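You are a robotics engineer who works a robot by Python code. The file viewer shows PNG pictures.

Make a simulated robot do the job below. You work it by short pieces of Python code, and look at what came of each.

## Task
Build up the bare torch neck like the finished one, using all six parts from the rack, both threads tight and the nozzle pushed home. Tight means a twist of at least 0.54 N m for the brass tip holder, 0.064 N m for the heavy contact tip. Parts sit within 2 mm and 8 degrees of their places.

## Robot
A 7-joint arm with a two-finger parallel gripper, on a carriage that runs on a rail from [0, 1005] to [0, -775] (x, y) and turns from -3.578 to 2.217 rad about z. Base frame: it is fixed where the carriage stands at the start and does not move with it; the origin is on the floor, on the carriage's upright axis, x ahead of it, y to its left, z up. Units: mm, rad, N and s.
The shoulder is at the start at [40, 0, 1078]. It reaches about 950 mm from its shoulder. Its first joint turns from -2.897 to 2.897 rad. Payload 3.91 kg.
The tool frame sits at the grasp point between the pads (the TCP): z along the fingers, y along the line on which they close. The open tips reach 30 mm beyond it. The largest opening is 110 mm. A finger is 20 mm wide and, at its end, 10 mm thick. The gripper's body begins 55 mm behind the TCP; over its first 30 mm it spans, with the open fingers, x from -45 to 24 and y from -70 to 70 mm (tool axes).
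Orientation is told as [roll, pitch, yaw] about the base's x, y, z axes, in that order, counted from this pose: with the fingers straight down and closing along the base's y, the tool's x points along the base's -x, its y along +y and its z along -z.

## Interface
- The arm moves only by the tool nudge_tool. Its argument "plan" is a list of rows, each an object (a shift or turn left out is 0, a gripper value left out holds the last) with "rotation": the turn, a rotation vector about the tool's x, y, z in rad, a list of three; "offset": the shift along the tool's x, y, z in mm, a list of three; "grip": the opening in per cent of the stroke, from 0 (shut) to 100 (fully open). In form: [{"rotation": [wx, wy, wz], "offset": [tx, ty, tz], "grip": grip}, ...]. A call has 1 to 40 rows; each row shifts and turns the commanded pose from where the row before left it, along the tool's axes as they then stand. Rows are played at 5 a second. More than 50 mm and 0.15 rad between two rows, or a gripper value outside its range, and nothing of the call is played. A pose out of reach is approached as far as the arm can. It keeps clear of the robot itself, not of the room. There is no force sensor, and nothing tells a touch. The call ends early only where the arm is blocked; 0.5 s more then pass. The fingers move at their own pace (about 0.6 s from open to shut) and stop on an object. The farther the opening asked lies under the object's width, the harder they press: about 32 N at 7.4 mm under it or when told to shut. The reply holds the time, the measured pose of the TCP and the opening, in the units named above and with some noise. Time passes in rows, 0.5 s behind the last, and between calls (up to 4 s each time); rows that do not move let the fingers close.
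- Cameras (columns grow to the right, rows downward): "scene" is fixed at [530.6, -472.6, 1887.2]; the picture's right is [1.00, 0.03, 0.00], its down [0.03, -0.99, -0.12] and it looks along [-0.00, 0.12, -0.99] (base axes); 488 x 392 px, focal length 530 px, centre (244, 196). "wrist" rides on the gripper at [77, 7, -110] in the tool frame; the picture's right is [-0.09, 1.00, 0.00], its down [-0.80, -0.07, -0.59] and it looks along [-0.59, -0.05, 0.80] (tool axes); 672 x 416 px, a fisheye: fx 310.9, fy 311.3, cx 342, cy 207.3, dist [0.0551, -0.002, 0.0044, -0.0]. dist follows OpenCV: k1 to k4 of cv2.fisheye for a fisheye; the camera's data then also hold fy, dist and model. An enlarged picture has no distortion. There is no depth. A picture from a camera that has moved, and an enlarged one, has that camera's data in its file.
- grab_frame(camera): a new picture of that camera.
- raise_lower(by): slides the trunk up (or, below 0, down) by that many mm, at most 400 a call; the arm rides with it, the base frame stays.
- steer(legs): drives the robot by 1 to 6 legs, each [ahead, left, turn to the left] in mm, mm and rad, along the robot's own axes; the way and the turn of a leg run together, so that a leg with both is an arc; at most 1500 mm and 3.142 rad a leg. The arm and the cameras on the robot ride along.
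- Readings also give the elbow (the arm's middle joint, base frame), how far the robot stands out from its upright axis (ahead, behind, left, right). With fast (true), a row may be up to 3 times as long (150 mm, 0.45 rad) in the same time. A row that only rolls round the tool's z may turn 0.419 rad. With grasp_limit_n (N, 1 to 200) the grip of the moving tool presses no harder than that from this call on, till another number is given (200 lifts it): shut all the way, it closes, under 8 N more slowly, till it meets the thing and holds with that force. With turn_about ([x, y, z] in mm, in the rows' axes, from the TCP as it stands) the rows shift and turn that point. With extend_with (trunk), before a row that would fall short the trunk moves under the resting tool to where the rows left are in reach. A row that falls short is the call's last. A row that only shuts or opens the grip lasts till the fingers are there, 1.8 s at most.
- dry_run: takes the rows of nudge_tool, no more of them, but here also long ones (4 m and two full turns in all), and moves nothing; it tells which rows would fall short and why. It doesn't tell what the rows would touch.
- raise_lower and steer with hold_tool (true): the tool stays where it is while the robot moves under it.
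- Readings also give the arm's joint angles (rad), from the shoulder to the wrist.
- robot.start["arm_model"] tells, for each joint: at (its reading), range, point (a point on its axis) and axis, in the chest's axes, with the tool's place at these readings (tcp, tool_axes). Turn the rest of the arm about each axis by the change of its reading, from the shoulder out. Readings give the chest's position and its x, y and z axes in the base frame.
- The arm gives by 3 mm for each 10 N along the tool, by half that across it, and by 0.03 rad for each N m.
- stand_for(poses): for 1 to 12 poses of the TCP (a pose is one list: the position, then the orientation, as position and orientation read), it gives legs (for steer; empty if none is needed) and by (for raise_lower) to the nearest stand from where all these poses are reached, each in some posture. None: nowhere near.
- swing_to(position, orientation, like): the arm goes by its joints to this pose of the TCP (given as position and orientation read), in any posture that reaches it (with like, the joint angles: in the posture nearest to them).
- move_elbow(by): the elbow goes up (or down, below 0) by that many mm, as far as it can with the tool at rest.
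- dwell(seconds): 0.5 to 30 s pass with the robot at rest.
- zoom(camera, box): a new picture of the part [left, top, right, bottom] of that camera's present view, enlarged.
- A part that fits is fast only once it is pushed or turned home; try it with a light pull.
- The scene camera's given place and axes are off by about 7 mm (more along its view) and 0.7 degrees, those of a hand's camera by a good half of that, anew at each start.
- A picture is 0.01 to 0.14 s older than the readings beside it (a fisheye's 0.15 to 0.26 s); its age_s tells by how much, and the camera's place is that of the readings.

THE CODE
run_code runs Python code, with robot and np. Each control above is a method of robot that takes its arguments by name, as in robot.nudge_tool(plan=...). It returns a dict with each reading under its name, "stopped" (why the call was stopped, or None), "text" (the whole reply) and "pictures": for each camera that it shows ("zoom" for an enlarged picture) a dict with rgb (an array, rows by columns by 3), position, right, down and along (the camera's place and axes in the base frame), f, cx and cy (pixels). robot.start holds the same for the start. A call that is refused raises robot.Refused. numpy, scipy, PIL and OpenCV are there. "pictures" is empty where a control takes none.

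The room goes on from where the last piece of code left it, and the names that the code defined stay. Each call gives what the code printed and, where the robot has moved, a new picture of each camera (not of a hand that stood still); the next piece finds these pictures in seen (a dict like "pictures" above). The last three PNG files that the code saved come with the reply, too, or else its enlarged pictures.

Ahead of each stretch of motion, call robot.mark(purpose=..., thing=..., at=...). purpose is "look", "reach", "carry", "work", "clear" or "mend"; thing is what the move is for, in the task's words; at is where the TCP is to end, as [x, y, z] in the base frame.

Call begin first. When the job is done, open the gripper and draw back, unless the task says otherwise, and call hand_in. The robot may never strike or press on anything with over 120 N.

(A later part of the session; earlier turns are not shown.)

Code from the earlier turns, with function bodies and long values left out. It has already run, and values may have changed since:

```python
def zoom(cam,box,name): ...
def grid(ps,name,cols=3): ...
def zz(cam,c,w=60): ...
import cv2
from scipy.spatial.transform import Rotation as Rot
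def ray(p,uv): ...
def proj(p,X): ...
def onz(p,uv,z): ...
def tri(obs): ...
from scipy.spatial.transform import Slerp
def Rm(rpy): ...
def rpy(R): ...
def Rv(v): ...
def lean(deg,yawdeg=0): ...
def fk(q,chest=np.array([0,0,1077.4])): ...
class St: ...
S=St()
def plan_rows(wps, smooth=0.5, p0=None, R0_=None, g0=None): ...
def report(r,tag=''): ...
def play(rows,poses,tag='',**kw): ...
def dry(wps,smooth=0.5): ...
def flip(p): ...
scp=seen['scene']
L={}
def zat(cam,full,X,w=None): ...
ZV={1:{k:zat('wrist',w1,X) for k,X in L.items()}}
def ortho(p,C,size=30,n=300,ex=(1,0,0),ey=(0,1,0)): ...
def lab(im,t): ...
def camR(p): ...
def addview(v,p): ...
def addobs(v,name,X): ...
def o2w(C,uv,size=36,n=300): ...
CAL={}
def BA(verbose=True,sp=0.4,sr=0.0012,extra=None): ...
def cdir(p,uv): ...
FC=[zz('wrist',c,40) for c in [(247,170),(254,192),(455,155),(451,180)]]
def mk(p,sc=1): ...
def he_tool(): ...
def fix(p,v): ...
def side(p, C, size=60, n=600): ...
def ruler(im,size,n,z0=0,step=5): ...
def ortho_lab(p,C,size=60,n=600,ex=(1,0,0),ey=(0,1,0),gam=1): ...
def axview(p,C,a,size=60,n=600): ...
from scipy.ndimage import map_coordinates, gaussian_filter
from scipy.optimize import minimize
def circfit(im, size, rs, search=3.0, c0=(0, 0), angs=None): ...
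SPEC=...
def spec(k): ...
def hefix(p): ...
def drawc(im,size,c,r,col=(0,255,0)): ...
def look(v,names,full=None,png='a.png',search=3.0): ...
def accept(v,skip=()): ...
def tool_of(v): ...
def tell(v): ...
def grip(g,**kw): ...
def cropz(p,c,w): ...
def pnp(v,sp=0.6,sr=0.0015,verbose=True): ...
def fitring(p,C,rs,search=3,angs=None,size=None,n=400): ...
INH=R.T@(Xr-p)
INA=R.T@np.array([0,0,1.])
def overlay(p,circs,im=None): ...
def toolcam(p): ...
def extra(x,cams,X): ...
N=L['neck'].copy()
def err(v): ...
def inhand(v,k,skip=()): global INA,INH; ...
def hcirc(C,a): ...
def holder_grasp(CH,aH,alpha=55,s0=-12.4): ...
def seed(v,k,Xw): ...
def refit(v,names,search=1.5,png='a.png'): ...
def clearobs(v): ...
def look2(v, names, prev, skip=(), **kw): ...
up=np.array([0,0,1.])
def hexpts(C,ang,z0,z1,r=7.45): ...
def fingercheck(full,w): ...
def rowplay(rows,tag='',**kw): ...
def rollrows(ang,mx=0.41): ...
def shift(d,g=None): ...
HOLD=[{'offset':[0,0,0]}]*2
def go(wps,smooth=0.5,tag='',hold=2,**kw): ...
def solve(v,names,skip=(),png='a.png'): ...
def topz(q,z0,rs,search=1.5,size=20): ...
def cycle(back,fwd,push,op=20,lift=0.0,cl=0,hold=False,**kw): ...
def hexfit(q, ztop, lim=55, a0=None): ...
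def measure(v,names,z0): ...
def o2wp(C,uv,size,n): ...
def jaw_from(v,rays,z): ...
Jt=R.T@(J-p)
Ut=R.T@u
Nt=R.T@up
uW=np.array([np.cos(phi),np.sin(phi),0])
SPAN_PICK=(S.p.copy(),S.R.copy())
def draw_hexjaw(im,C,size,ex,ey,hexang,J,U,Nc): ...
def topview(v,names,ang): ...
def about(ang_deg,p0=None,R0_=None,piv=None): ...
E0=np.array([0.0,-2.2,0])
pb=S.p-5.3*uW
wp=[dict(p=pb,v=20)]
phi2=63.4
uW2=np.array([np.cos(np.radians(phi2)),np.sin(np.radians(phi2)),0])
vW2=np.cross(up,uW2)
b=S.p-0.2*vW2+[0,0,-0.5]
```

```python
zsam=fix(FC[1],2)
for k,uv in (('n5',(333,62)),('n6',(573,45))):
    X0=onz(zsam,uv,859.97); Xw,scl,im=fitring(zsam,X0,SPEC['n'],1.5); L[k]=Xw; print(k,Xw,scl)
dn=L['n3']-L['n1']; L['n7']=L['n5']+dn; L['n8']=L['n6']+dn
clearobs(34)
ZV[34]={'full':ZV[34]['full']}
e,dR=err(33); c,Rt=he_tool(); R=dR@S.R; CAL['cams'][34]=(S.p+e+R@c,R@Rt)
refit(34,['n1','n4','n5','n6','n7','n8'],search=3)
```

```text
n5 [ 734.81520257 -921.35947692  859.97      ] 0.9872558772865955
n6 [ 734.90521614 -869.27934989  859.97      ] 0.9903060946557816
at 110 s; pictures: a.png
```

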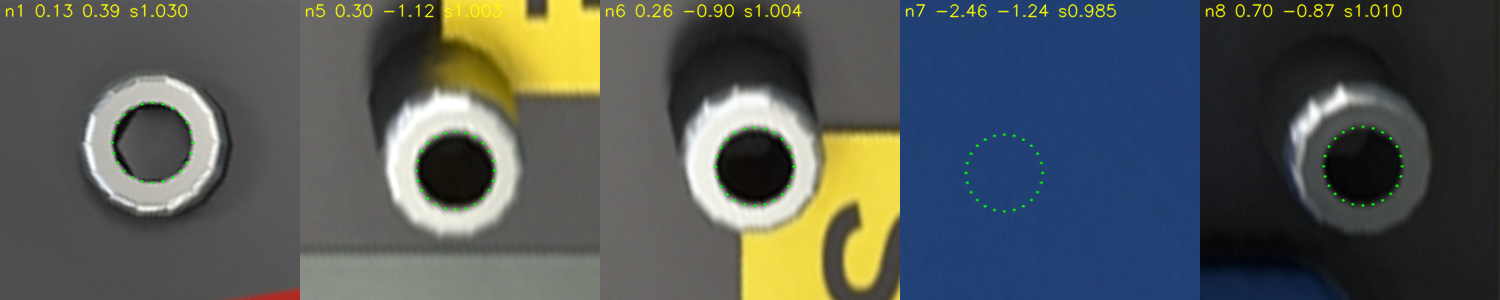

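```python
accept(34,skip=('n7',)); p,R=pnp(34,sp=1.5,sr=0.003)
def hexscene(a0):
    Cj=np.array([N[0],N[1],1000.8]); z=fix(zat('scene',fix(scp,'S'),Cj,24),'S'); n=600; size=24
    im=ortho(z,Cj,size,n); g=gaussian_filter(im.astype(float).mean(2),3); k=n/size
    def sc_(x):
        a,cx,cy=x; tot=[]
        for j in range(6):
            nr=a+np.pi/6+j*np.pi/3
            if not (np.radians(60)<nr%(2*np.pi)<np.radians(235)): continue
            t=np.linspace(-2.8,2.8,25); v=[]
            for rr in (6.05,6.55):
                X_=cx+rr*np.cos(nr)-t*np.sin(nr); Y_=cy+rr*np.sin(nr)+t*np.cos(nr)
                v.append(map_coordinates(g,[(n-1)/2-Y_*k,(n-1)/2+X_*k],order=1))
            tot.append((v[0]-v[1]).mean())
        return -np.mean(tot)
    best=min((sc_((np.radians(a),0,0)),np.radians(a)) for a in np.arange(a0-25,a0+4,1.))
    o=minimize(sc_,[best[1],0,0],method='Nelder-Mead',options=dict(initial_simplex=np.array([best[1],0,0])+np.vstack([np.zeros(3),np.diag([.02,.1,.1])])))
    im=np.ascontiguousarray(im)
    for j in range(6):
        a=o.x[0]+j*np.pi/3; cv2.circle(im,(int((n-1)/2+(o.x[1]+7.3*np.cos(a))*k),int((n-1)/2-(o.x[2]+7.3*np.sin(a))*k)),3,(0,0,255),-1)
    return np.degrees(o.x[0]),{'rgb':im}
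def give(v,ref,a0):
    p,R=tool_of(v); e,dR=err(v); e0,dR0=err(ref)
    rad=(p-N)*[1,1,0]; lev=np.linalg.norm(rad); rad/=lev; tan=np.cross(up,rad)
    yaw=Rot.from_matrix(dR@dR0.T).as_rotvec()[2]; ha,im=hexscene(a0)
    zj=zat('wrist',fix(ZV[v]['full'],v),N+[0,0,10],110); ZV[v]['zj']=zj
    q=toolcam(zj); im2=ortho_lab(q,Jt,36,600,-np.cross(Nt,Ut),Ut)
    print('lag mm',round((e-e0)@tan,2),'radial',round((e-e0)@rad,2),'yaw lag',round(yaw,4),'hex',round(ha,1),'width',S.last['width'],'torque by spec',round(yaw/0.03+(e-e0)@tan/0.15*lev/1000,2))
    return ha,[im,im2]
ha,ims0=give(34,34,33.4)
PIV=np.array([N[0],N[1],0])-err(34)[0]*[1,1,0]
def turn(deg,w=0.12):
    n=max(1,int(np.ceil(abs(deg)/3))); wp=[]
    for k in range(1,n+1):
        p_,R_=about(deg*k/n,piv=PIV); wp.append(dict(p=p_,R=R_,w=w))
    return go(wp,0.25)
def step(v,deg,a0,names=('n1','n5','n6','n8')):
    r=turn(deg); look2(v,list(names),v-1,search=4.5); p,R=solve(v,list(names)); return give(v,34,a0)
robot.mark(purpose='work',thing='brass tip holder (tighten with spanner)',at=[float(x) for x in about(-20,piv=PIV)[0]])
ha,ims=step(35,-9,33.4)
grid(ims0+ims,'b.png',2)
```

```text
pnp [-1.1904e+00 -1.0452e+00  1.3400e-02 -9.0000e-04 -2.0000e-04 -2.0000e-04] [('n1', 0.01), ('n5', 0.01), ('n6', 0.06), ('n8', 0.05)]
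view 34 true tcp [ 599.71 -628.19 1024.8 ] true-cmd [-0.29 -2.42 -1.86] [-0.0011 -0.0028 -0.0015] | read-cmd [ 0.7 -1.3 -0.9] [-0.0029 -0.0012 -0.0026]
lag mm 0.0 radial 0.0 yaw lag 0.0 hex 33.7 width 13.2 torque by spec 0.0
 t 112.5 pos [594.5, -620.5, 1024.7] rpy [0.01, -0.003, -2.469] w 13.2 | err [ 2.3 -2.5 -2. ] [-0.0047 -0.0033 -0.0006] | q [-0.195, 0.717, -0.764, 1.477, 0.511, 1.147, 1.815] stopped None
view 35 true tcp [ 593.22 -620.79 1025.22] true-cmd [ 1.04 -2.8  -1.44] [-0.0086 -0.0001  0.0017] | read-cmd [ 2.3 -2.5 -2. ] [-0.0047 -0.0033 -0.0006]
pnp [-1.183e-01 -4.970e-01  1.206e-01 -3.400e-03  4.500e-03  1.000e-04] [('n1', 0.0), ('n5', 0.02), ('n6', 0.01), ('n8', 0.02)]
view 35 true tcp [ 593.22 -620.8  1025.22] true-cmd [ 1.03 -2.81 -1.44] [-0.0086 -0.0002  0.0017] | read-cmd [ 2.3 -2.5 -2. ] [-0.0047 -0.0033 -0.0006]
lag mm 1.16 radial -0.73 yaw lag 0.0032 hex 30.0 width 13.2 torque by spec 0.65
at 113 s; pictures: scene, wrist, a.png, b.png
```

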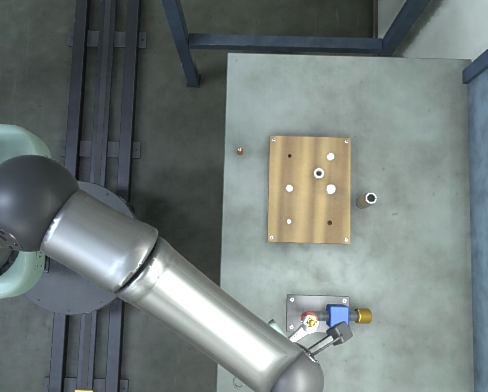

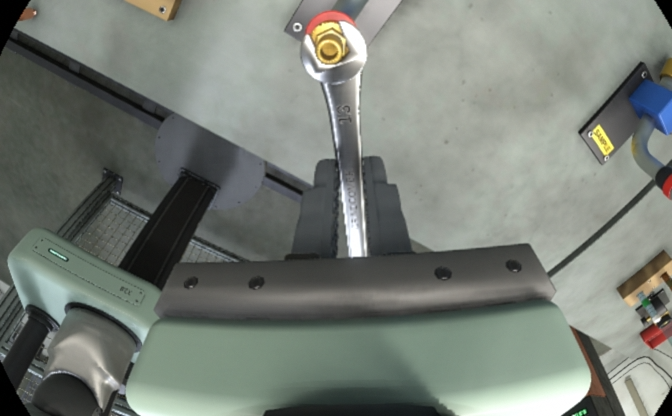

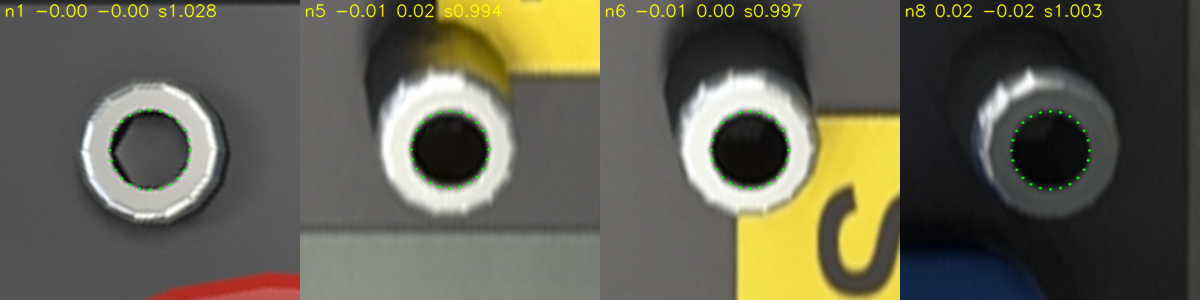

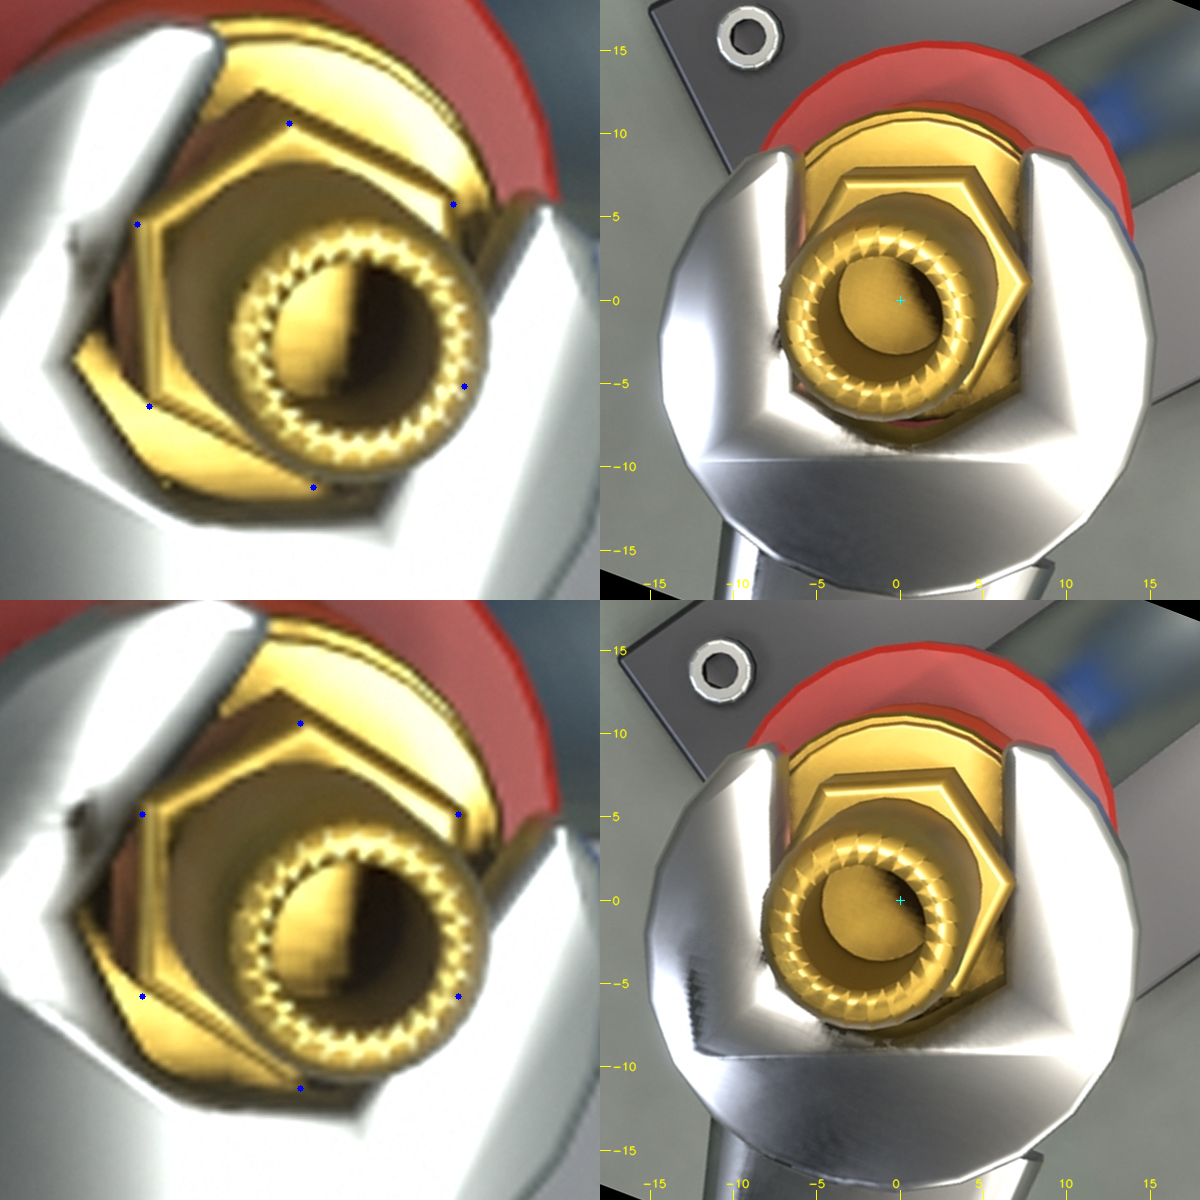

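```python
ha,ims2=step(36,-6,ha)
grid(ims+ims2,'b.png',2)
```

```text
t 114.2 pos [590.3, -615.8, 1025.7] rpy [0.01, -0.004, -2.57] w 13.3 | err [ 2.6 -3.6 -1. ] [-0.0056 -0.002   0.0032] | q [-0.223, 0.712, -0.789, 1.499, 0.522, 1.145, 1.911] stopped None
view 36 true tcp [ 589.2  -615.79 1025.11] true-cmd [ 1.5  -3.62 -1.55] [-0.0067 -0.0018  0.0049] | read-cmd [ 2.6 -3.6 -1. ] [-0.0056 -0.002   0.0032]
pnp [9.406e-01 4.999e-01 4.152e-01 6.000e-04 4.000e-04 6.000e-04] [('n1', 0.0), ('n5', 0.01), ('n6', 0.02), ('n8', 0.02)]
view 36 true tcp [ 589.21 -615.79 1025.12] true-cmd [ 1.51 -3.63 -1.54] [-0.0067 -0.0017  0.0049] | read-cmd [ 2.6 -3.6 -1. ] [-0.0056 -0.002   0.0032]
lag mm 2.03 radial -0.74 yaw lag 0.0064 hex 25.0 width 13.3 torque by spec 1.15
at 114 s; pictures: scene, wrist, a.png, b.png
```

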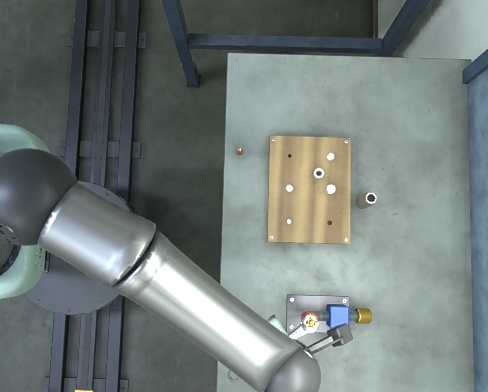

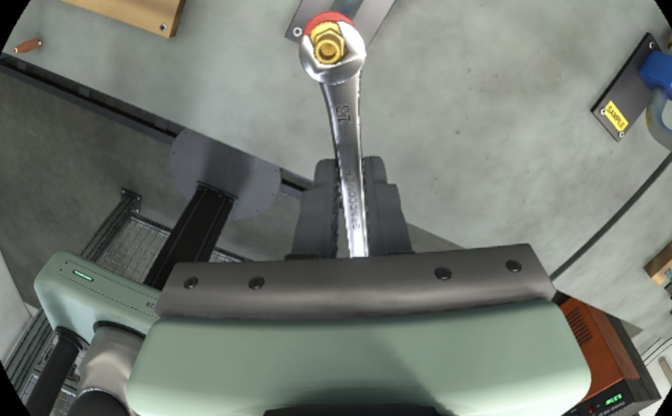

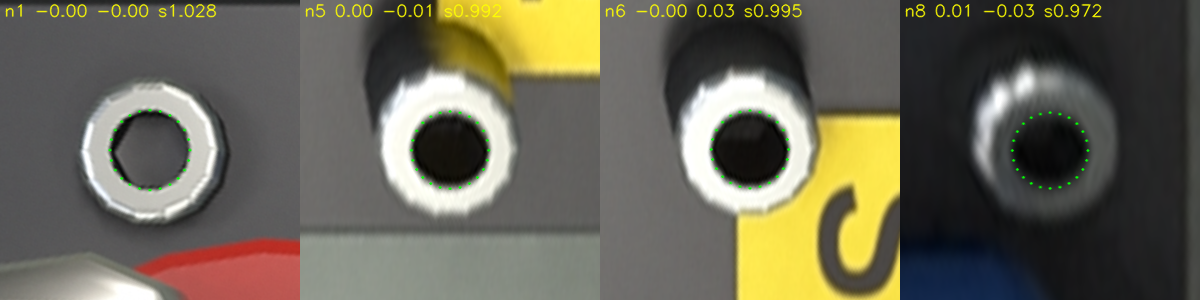

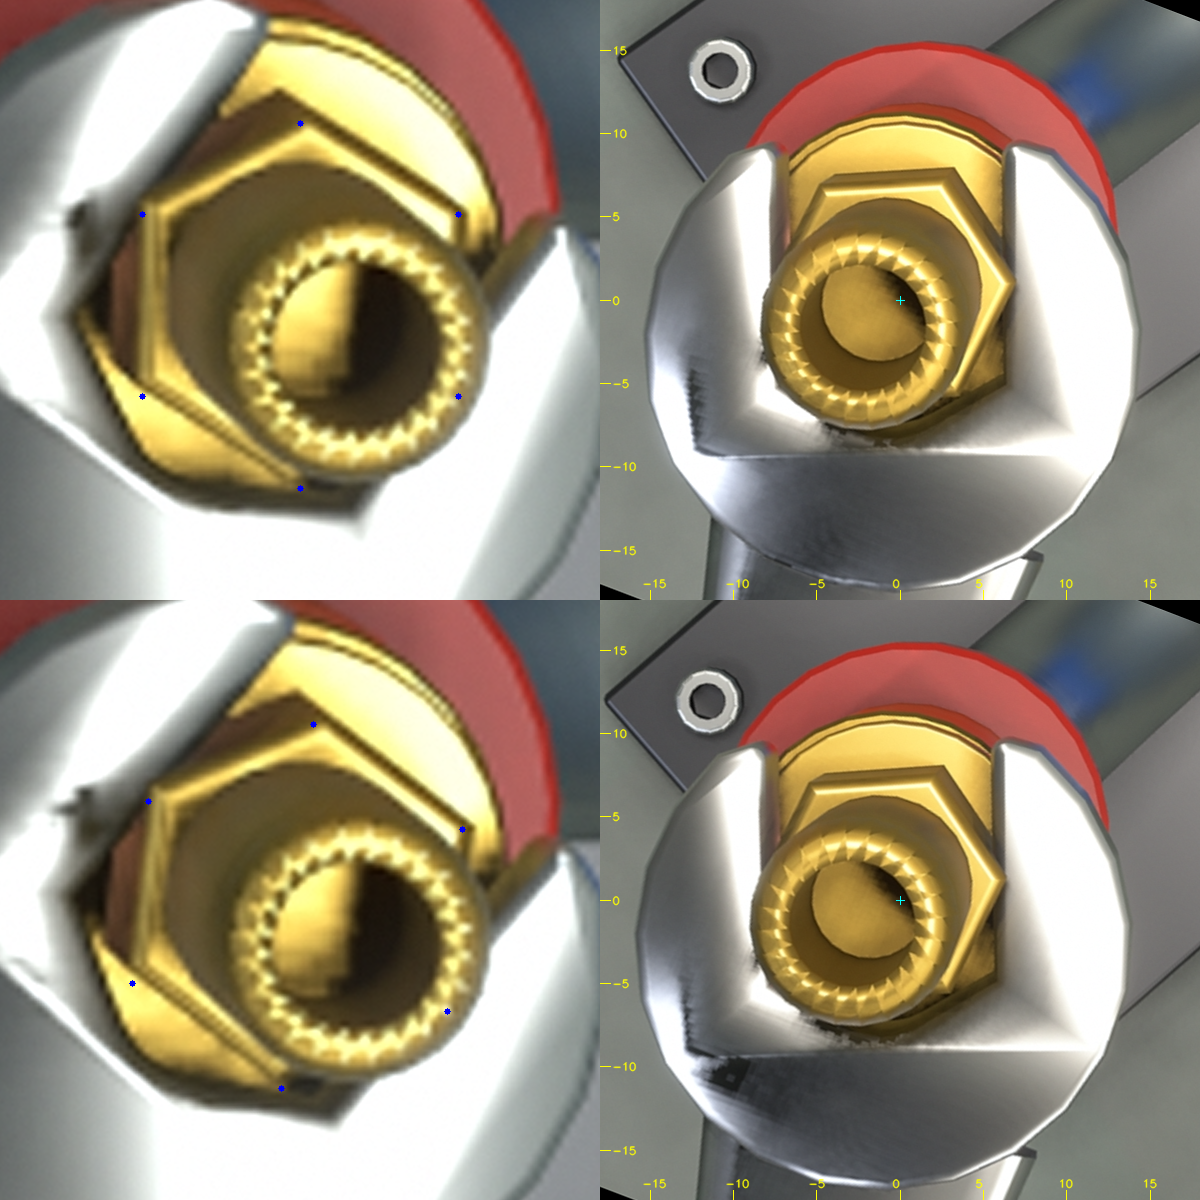

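```python
robot.mark(purpose='clear',thing='brass tip holder',at=[582.0,-638.0,1026.0])
ha,ims3=step(37,5.5,27)
give(36,37,27)
grid(ims2+ims3,'b.png',2)
```

```text
t 115.9 pos [593.4, -619.9, 1024.9] rpy [0.009, -0.006, -2.482] w 13.2 | err [ 1.6 -2.4 -1.8] [-0.0058 -0.0003 -0.0048] | q [-0.195, 0.716, -0.763, 1.478, 0.511, 1.152, 1.829] stopped None
view 37 true tcp [ 592.01 -619.64 1024.97] true-cmd [ 0.21 -2.11 -1.69] [-0.0035  0.0004 -0.0026] | read-cmd [ 1.6 -2.4 -1.8] [-0.0058 -0.0003 -0.0048]
pnp [-0.346   0.2647  0.1755 -0.0023  0.0019  0.0012] [('n1', 0.0), ('n5', 0.03), ('n6', 0.05), ('n8', 0.02)]
view 37 true tcp [ 592.   -619.63 1024.96] true-cmd [ 0.21 -2.11 -1.7 ] [-0.0035  0.0004 -0.0026] | read-cmd [ 1.6 -2.4 -1.8] [-0.0058 -0.0003 -0.0048]
lag mm 0.08 radial -0.58 yaw lag -0.0011 hex 25.0 width 13.2 torque by spec 0.0
lag mm 1.99 radial -0.15 yaw lag 0.0075 hex 25.0 width 13.2 torque by spec 1.17
at 116 s; pictures: scene, wrist, a.png, b.png
```

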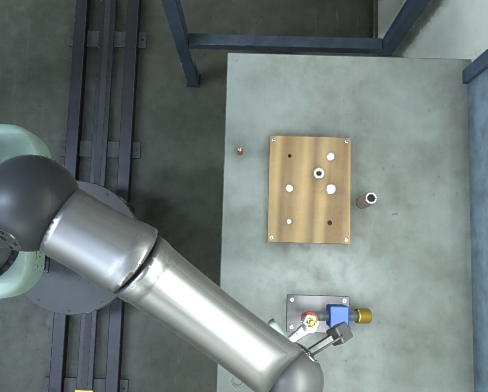

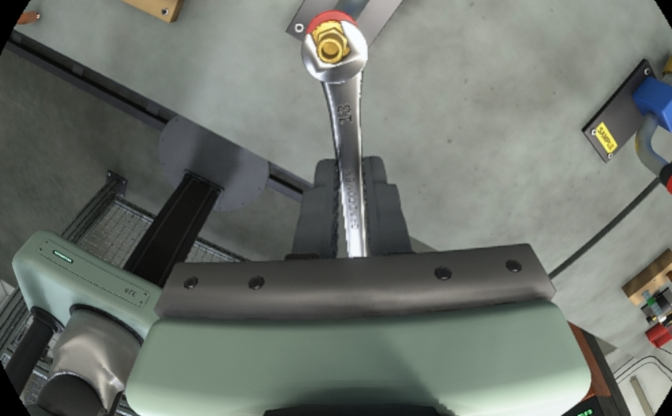

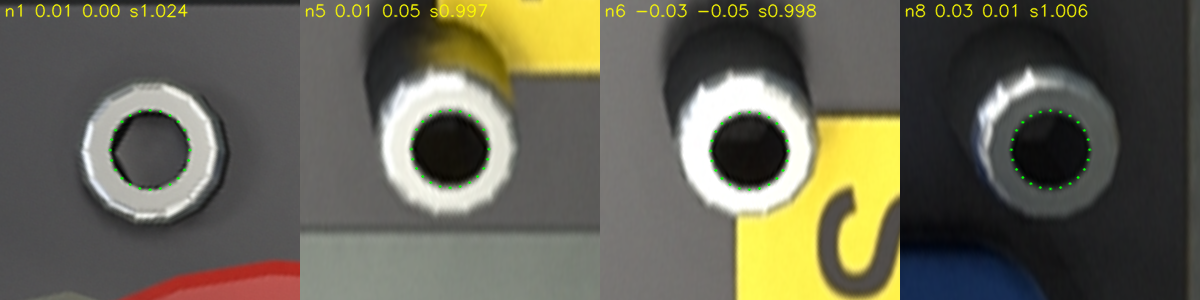

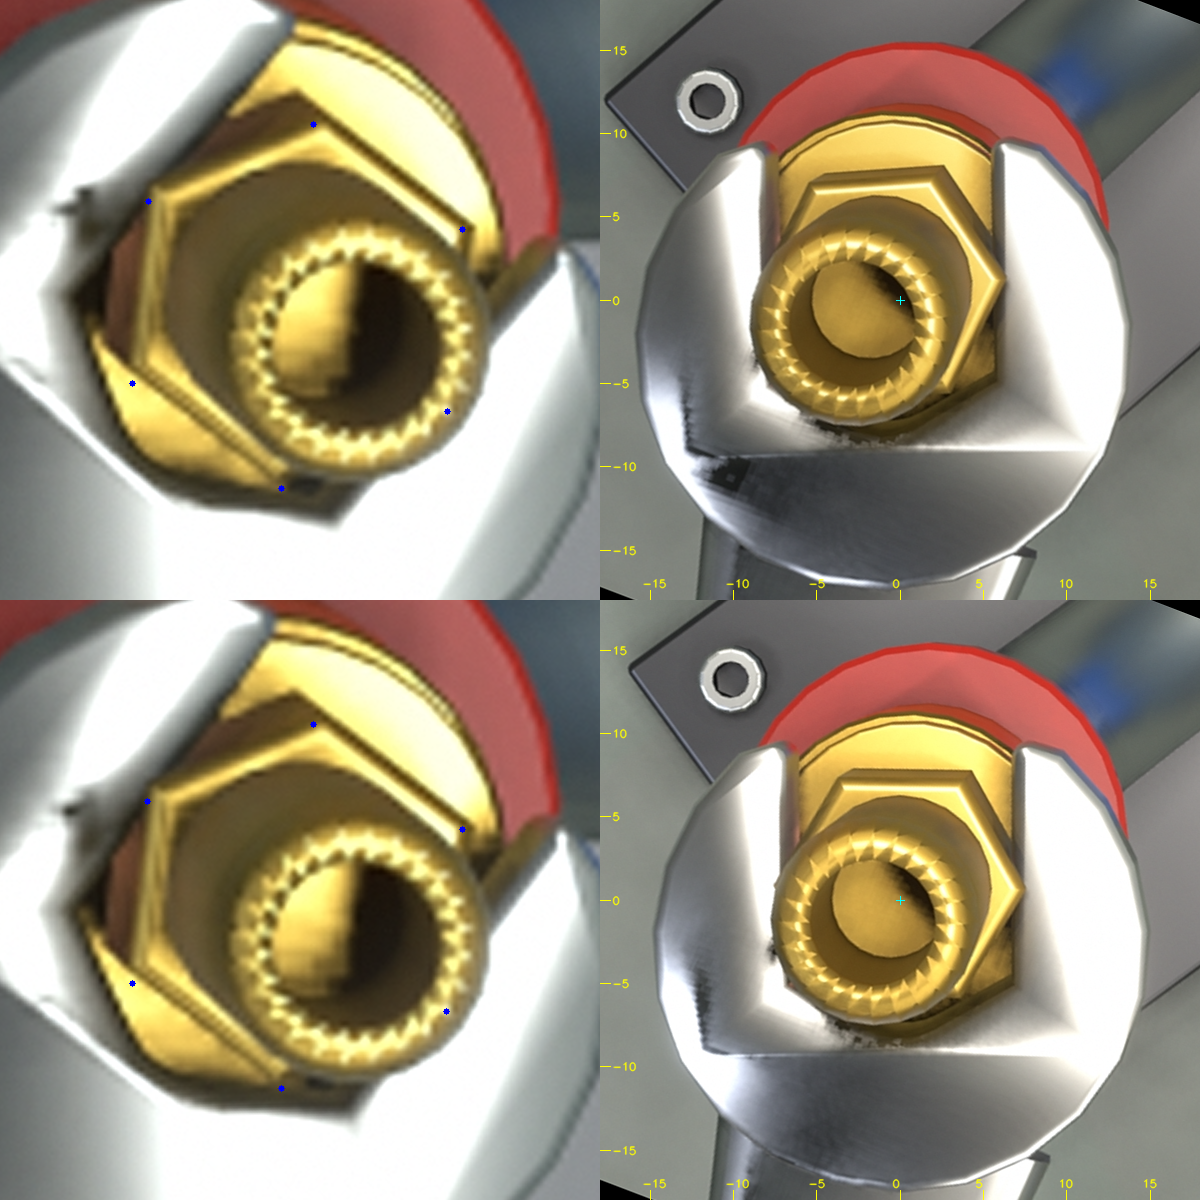

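```python
U=S.R@Ut; U[2]=0; U/=np.linalg.norm(U); print(np.degrees(np.arctan2(U[1],U[0])))
pp,RR=SPAN_PICK
Rm_=Slerp([0,1],Rot.from_matrix([S.R,RR]))([0.9]).as_matrix()[0]
wp=[dict(p=S.p-14*U,v=25),dict(p=S.p-40*U,v=90),dict(p=pp+[0,0,55],R=Rm_),dict(p=pp+[0,0,14],R=RR,v=120),dict(p=pp+[0,0,0.2],v=30)]
rows,poses=plan_rows(wp,0.5); print([(int(np.linalg.norm((a+b@Jt-N)[:2])),int(a[2])) for a,b,_ in poses])
robot.mark(purpose='carry',thing='spanner',at=[601.2,-760.7,880.0])
r=go(wp,0.5,hold=0)
if not r['stopped'] and abs(r['position'][2]-S.p[2])<4:
    robot.mark(purpose='clear',thing='spanner',at=[601.2,-760.7,930.0])
    grip(28)
```

```text
54.01457612489241
[(1, 1026), (3, 1026), (8, 1026), (14, 1026), (28, 1026), (45, 1019), (67, 1005), (93, 990), (120, 975), (147, 960), (175, 945), (193, 927), (198, 905), (199, 891), (199, 885), (199, 881), (199, 881)]
 t 119.5 pos [602.7, -762.1, 881.9] rpy [0.002, -0.001, 2.886] w 13.2 | err [ 0.2 -3.3  0.8] [-0.0017  0.0015 -0.006 ] | q [0.082, 1.101, -0.798, 1.255, 0.794, 1.103, 2.45] stopped None
grip t 120.1 pos [602.7, -762.0, 881.8] rpy [0.002, -0.001, 2.886] w 31.1 | err [ 0.2 -3.2  0.7] [-0.0017  0.0015 -0.006 ] | q [0.082, 1.101, -0.798, 1.255, 0.794, 1.101, 2.449] stopped None
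at 120 s; pictures: scene, wrist
```

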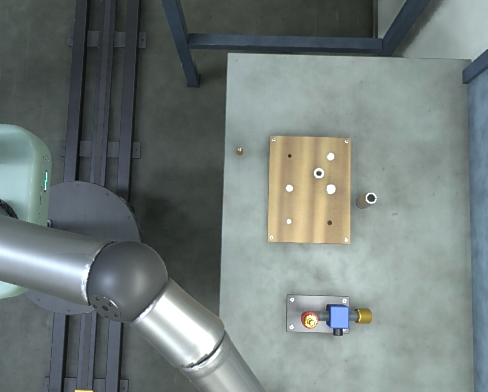

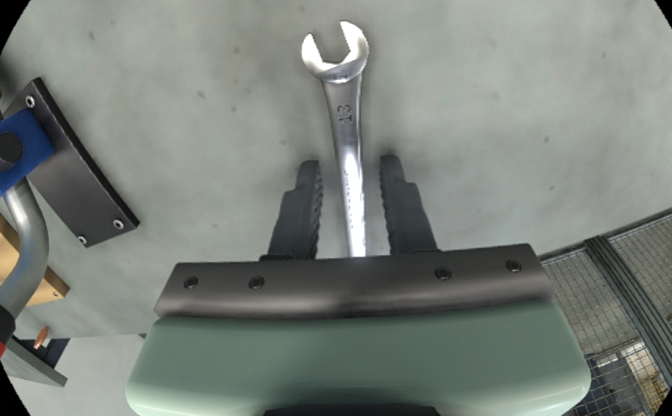

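```python
Wd=L['white'].copy(); Rd=lean(0,-90); e1=np.array([0.6,-2.0,-0.8])
pre=np.array([Wd[0],Wd[1],922.])-e1
wp=[dict(p=S.p+[0,5,50],v=150),dict(p=[605,-660,1080],R=lean(0,-165)),dict(p=[630,-500,1085],R=lean(0,-130),g=33),dict(p=pre+[0,-8,40],R=Rd),dict(p=pre,v=80)]
r=dry(wp+[dict(p=pre-[0,0,26])])
if 'every row' in r['text']:
    robot.mark(purpose='reach',thing='white gas diffuser',at=[float(Wd[0]),float(Wd[1]),896.0])
    r=go(wp,0.7)
    look(38,['white','b1','b2','b3','b4','h1','h2','tip','nozzle'],search=3.5)
```

```text
22 every row is in reach
 t 125.0 pos [672.8, -306.5, 921.4] rpy [-0.003, -0.005, -1.576] w 35.1 | err [ 2.2 -3.  -1.4] [-0.005   0.003  -0.0052] | q [-0.487, 0.963, -0.485, 1.208, 0.443, 1.077, 1.552] stopped None
at 125 s; pictures: scene, wrist, a.png
```

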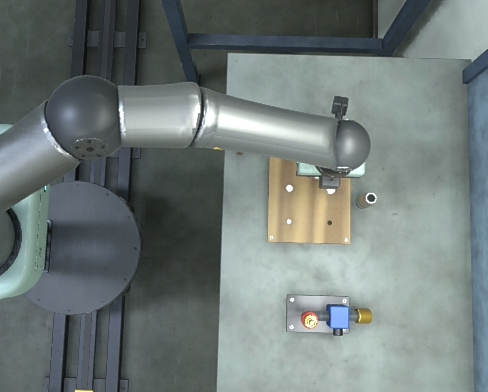

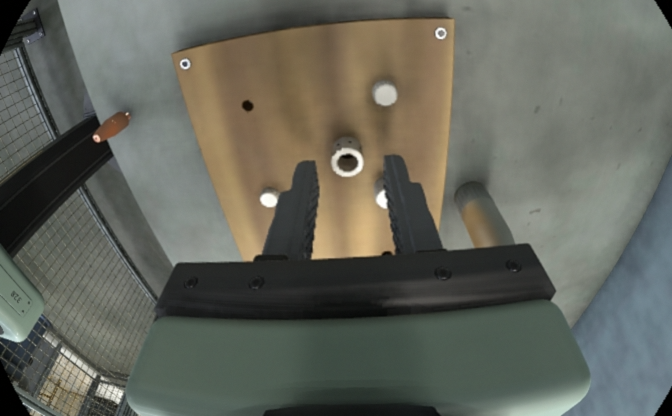

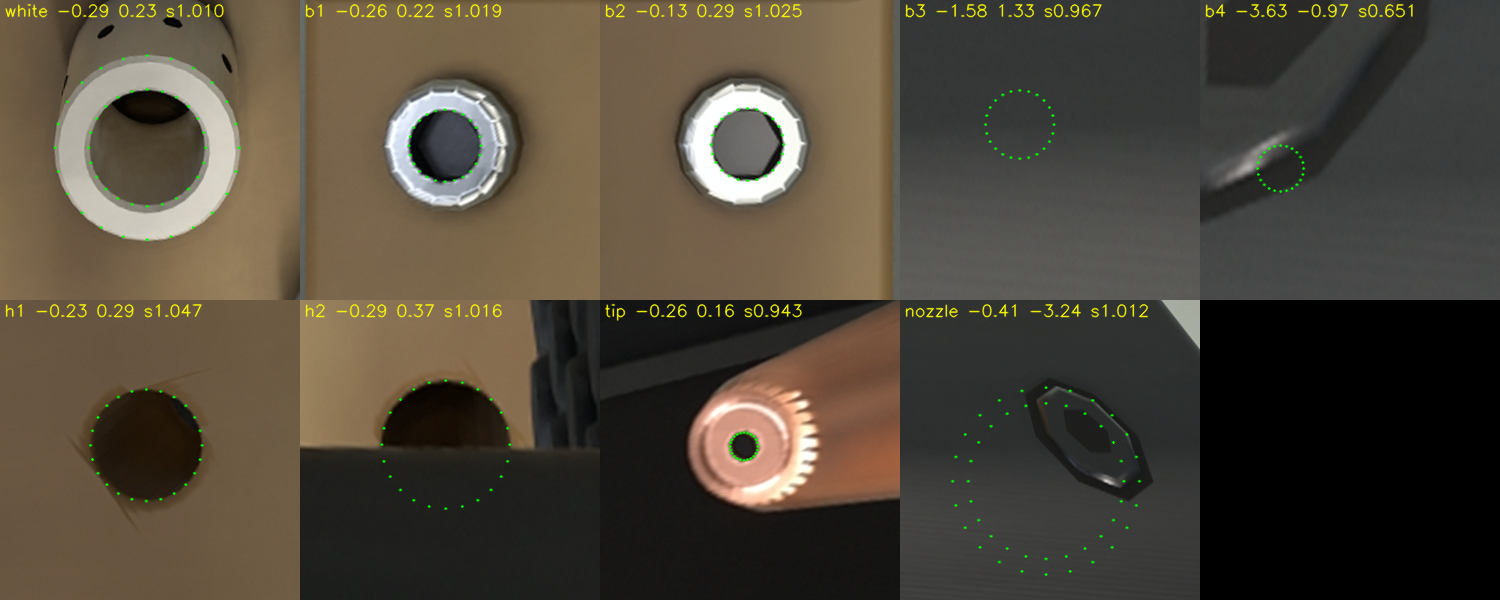

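```python
accept(38,skip=('b3','b4','nozzle')); p,R=pnp(38,sp=1.5,sr=0.002); e,_=err(38)
b=np.array([Wd[0],Wd[1],896.5])-R@[0,0,0]-e; b[:2]-=(R@[0,0,24])[:2]; print(b-S.p)
r=go([dict(p=b+[0,0,14],v=50),dict(p=b,v=40)],0.4,hold=0)
if r['position'][2]-S.p[2]<3.0:
    rowplay([{'grip':0}]+HOLD[:1],grasp_limit_n=18)
    look(39,['white','b1','b2','h1','tip'],search=3.5)
    p,R=inhand(39,'white')
```

```text
pnp [ 3.316e-01 -1.520e-02 -1.569e-01 -1.400e-03  5.000e-04 -1.000e-04] [('white', 0.05), ('b1', 0.03), ('b2', 0.07), ('h1', 0.05), ('h2', 0.06), ('tip', 0.06)]
view 38 true tcp [ 672.81 -306.27  919.76] true-cmd [ 2.2  -2.75 -3.04] [-0.0063  0.0014 -0.0072] | read-cmd [ 2.2 -3.  -1.4] [-0.005   0.003  -0.0052]
[ -1.56181511   0.90351116 -23.25804257]
 t 126.4 pos [672.2, -304.8, 896.9] rpy [-0.003, -0.005, -1.578] w 35.1 | err [ 3.1 -2.2 -2.6] [-0.005   0.003  -0.0072] | q [-0.485, 0.991, -0.473, 1.22, 0.454, 1.035, 1.545] stopped None
 t 127.7 pos [672.1, -304.8, 897.2] rpy [-0.003, -0.005, -1.578] w 17.8 | err [ 3.  -2.2 -2.3] [-0.005   0.003  -0.0072] | q [-0.485, 0.991, -0.473, 1.222, 0.454, 1.035, 1.545] stopped None
pnp [-9.186e-01 -7.790e-02 -7.663e-01 -6.000e-04  3.000e-04 -1.200e-03] [('b1', 0.03), ('b2', 0.02), ('h1', 0.05), ('tip', 0.03)]
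view 39 true tcp [ 671.57 -305.76  896.22] true-cmd [ 2.52 -3.15 -3.32] [-0.0049  0.0008 -0.0078] | read-cmd [ 3.  -2.2 -2.3] [-0.005   0.003  -0.0072]
moved by [ 0.34 -0.09  0.  ] in tool [ 0.23  0.   17.03] [-0.005 -0.001 -1.   ]
at 128 s; pictures: scene, wrist, a.png
```

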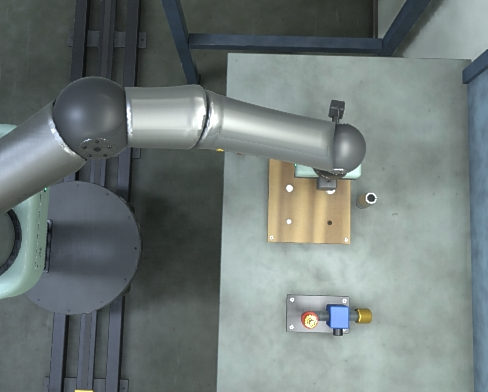

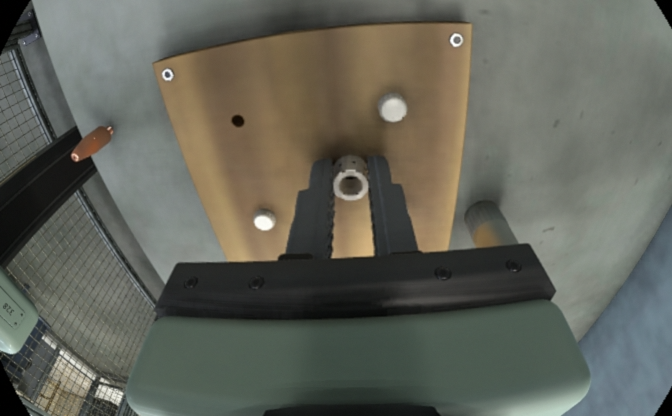

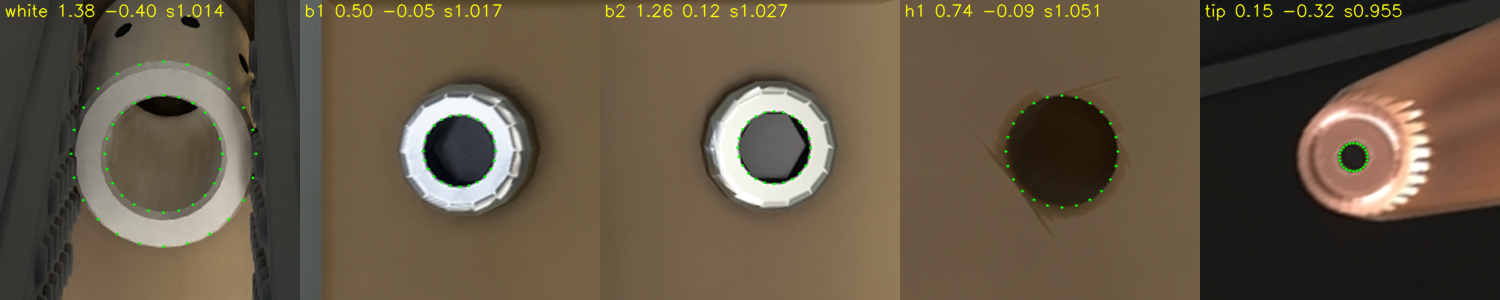

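```python
zS=fix(zat('scene',fix(scp,'S'),N+[0,0,28],24),'S')
Xw,scl,imS=fitring(zS,N+[0,0,28.3],[(3.2,1),(4.7,-1)],1.0,size=20); print('holder top by scene',Xw-N,scl)
HT=np.array([N[0]-0.1,N[1]-0.1,1018.3])
hov=HT+[0,0,5+16]-R@INH-np.array([0.4,-2.1,-0.5]); print(hov)
robot.mark(purpose='carry',thing='white gas diffuser',at=[float(x) for x in hov-[0,0,22]])
r=go([dict(p=S.p+[0,-8,60],v=160),dict(p=hov+[3,50,24]),dict(p=hov+[0,0,22],v=120),dict(p=hov,v=60)],0.6)
look(40,['n1','n2','n3','n5','n6','n8'],search=3.5)
zr=zat('wrist',hefix(ZV[40]['full']),HT+[0,0,3],80); grid([zr,imS],'b.png',2)
```

```text
holder top by scene [-2.18373963e-02  1.60137890e-01  2.83000000e+01] 1.0222505465694682
[ 644.70171293 -572.83292562 1056.83562677]
 t 131.2 pos [646.0, -573.2, 1055.9] rpy [-0.003, -0.005, -1.578] w 17.8 | err [ 1.3 -0.4 -0.9] [-0.005   0.003  -0.0072] | q [-0.122, 0.738, -0.564, 1.246, 0.382, 1.262, 1.143] stopped None
at 131 s; pictures: scene, wrist, a.png, b.png
```

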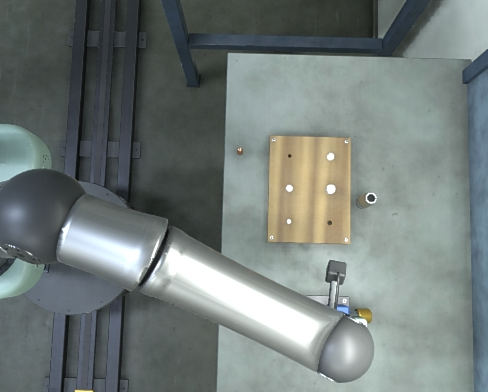

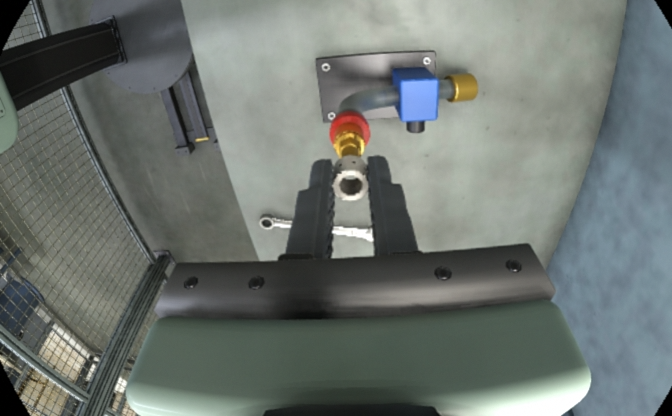

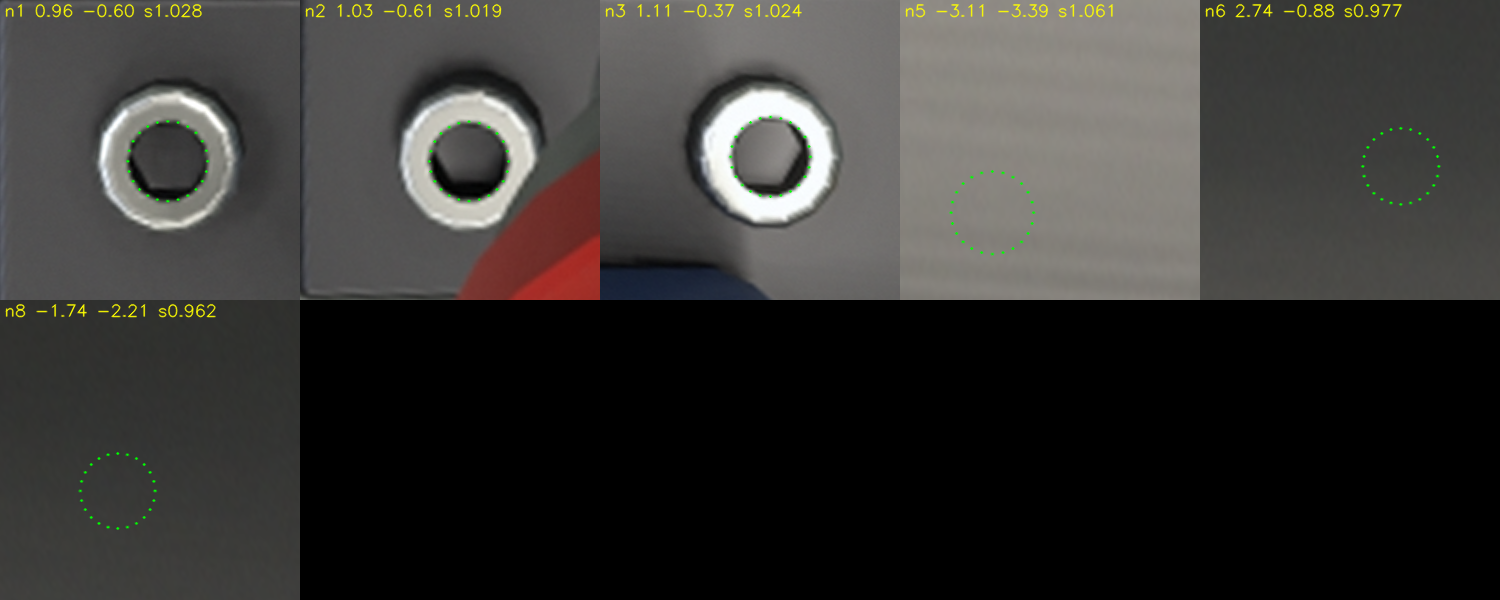

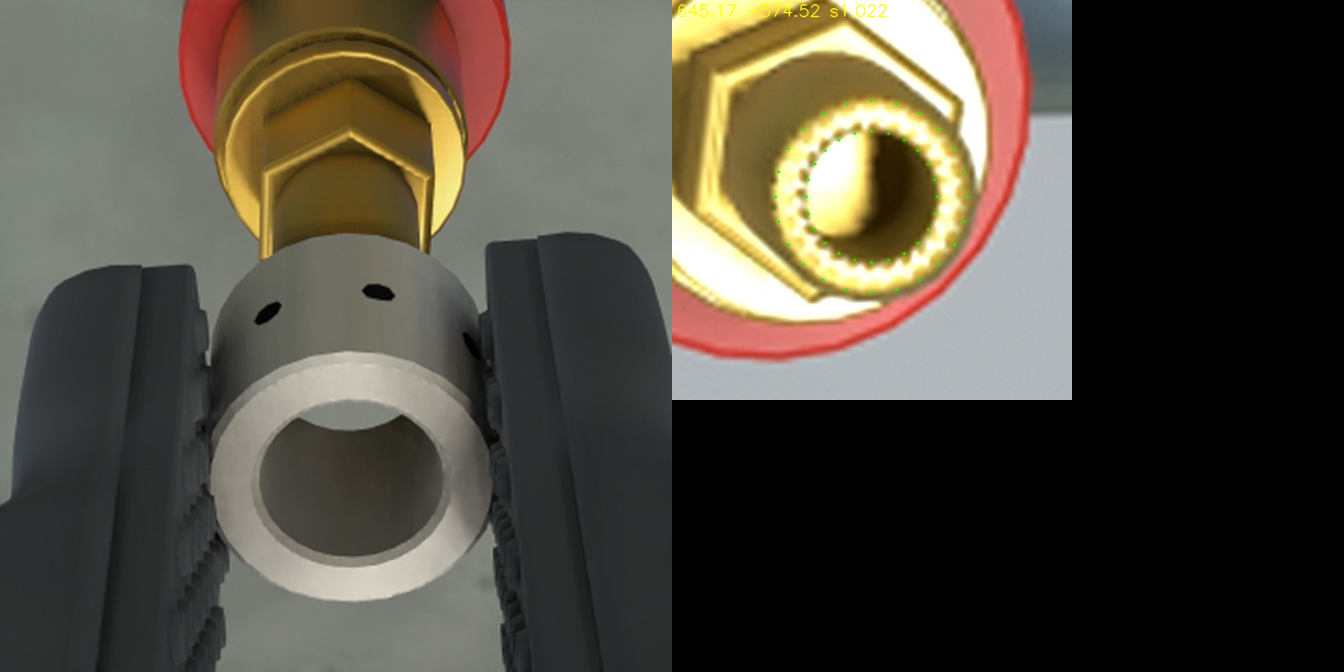

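```python
accept(40,skip=('n5','n6','n8')); p,R=pnp(40,sp=1.0,sr=0.0015)
top=p+R@INH; a=R@INA; HT=np.array([N[0]-0.05,N[1],1018.2])
Xw,scl,im=fitring(fix(zr,40),top,[(6.3,1),(9.3,-1)],1); print('pred',top-HT,'fit',Xw-HT,scl,'axis',a)
grid([im,overlay(fix(zr,40),[(top-a*16,9.4),(HT-[0,0,17],5.5),(HT-[0,0,26],9.5),(N-[0,0,16],13.9)])],'a.png',2)
```

```text
pnp [-7.955e-01  3.495e-01 -3.878e-01  3.000e-04  4.000e-04 -1.400e-03] [('n1', 0.05), ('n2', 0.01), ('n3', 0.05)]
view 40 true tcp [ 644.98 -575.49 1054.62] true-cmd [ 0.28 -2.66 -2.22] [-0.0027  0.0004 -0.0073] | read-cmd [ 1.3 -0.4 -0.9] [-0.005   0.003  -0.0072]
pred [-0.16161156 -0.62068025 19.38244427] fit [-0.13994795 -1.07994746 19.38244427] 0.973647468053738 axis [-4.62338933e-04 -2.20306061e-03  9.99997466e-01]
at 131 s; pictures: a.png
```

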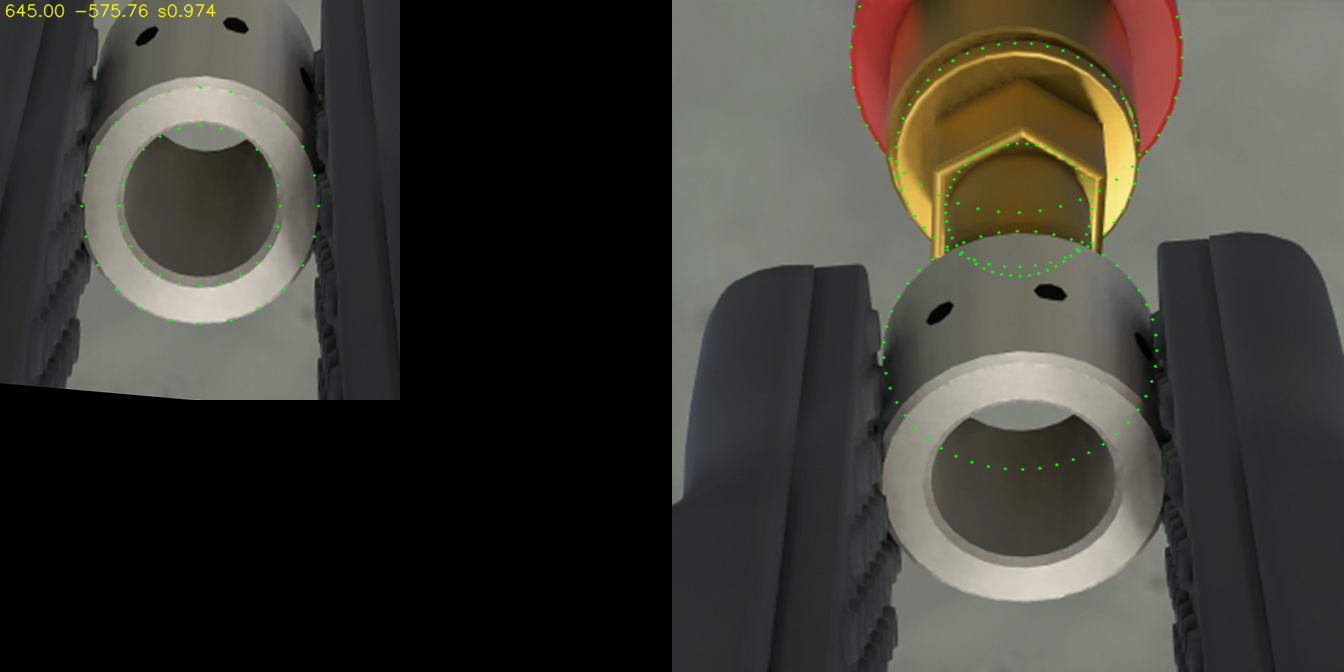

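```python
b=S.p+[0.15,0.5,0]
r=go([dict(p=b+[0,0,-1],v=6),dict(p=b+[0,0,-7],v=14)],0.2,hold=0)
if r['position'][2]-S.p[2]<1.5:
    r=go([dict(p=b+[0,0,-20.3],v=25)],0.2)
look2(41,['n1','n2','n3'],40,search=3); accept(41); p,R=pnp(41,sp=1.0,sr=0.0015); print('diffuser top',p+R@INH-HT)
zr=zat('wrist',fix(ZV[41]['full'],41),HT+[0,0,-10],80); grid([zr],'b.png',1)
```

```text
t 132.4 pos [647.3, -575.1, 1049.6] rpy [-0.003, -0.005, -1.578] w 17.8 | err [ 2.4 -2.8 -0.2] [-0.005   0.003  -0.0072] | q [-0.122, 0.745, -0.56, 1.253, 0.384, 1.248, 1.141] stopped None
 t 133.6 pos [647.0, -574.8, 1034.8] rpy [-0.003, -0.005, -1.578] w 17.8 | err [ 2.1 -2.5 -1.7] [-0.005   0.003  -0.0072] | q [-0.12, 0.756, -0.555, 1.272, 0.391, 1.218, 1.136] stopped None
pnp [-1.5380e-01 -6.1100e-02 -1.2416e+00  3.0000e-04 -2.0000e-04 -1.2000e-03] [('n1', 0.03), ('n2', 0.04), ('n3', 0.06)]
view 41 true tcp [ 645.46 -575.07 1034.36] true-cmd [ 0.61 -2.73 -2.18] [-0.0051  0.0009 -0.0075] | read-cmd [ 2.1 -2.5 -1.7] [-0.005   0.003  -0.0072]
diffuser top [ 0.304719   -0.23740406 -0.87756504]
at 134 s; pictures: scene, wrist, a.png, b.png
```

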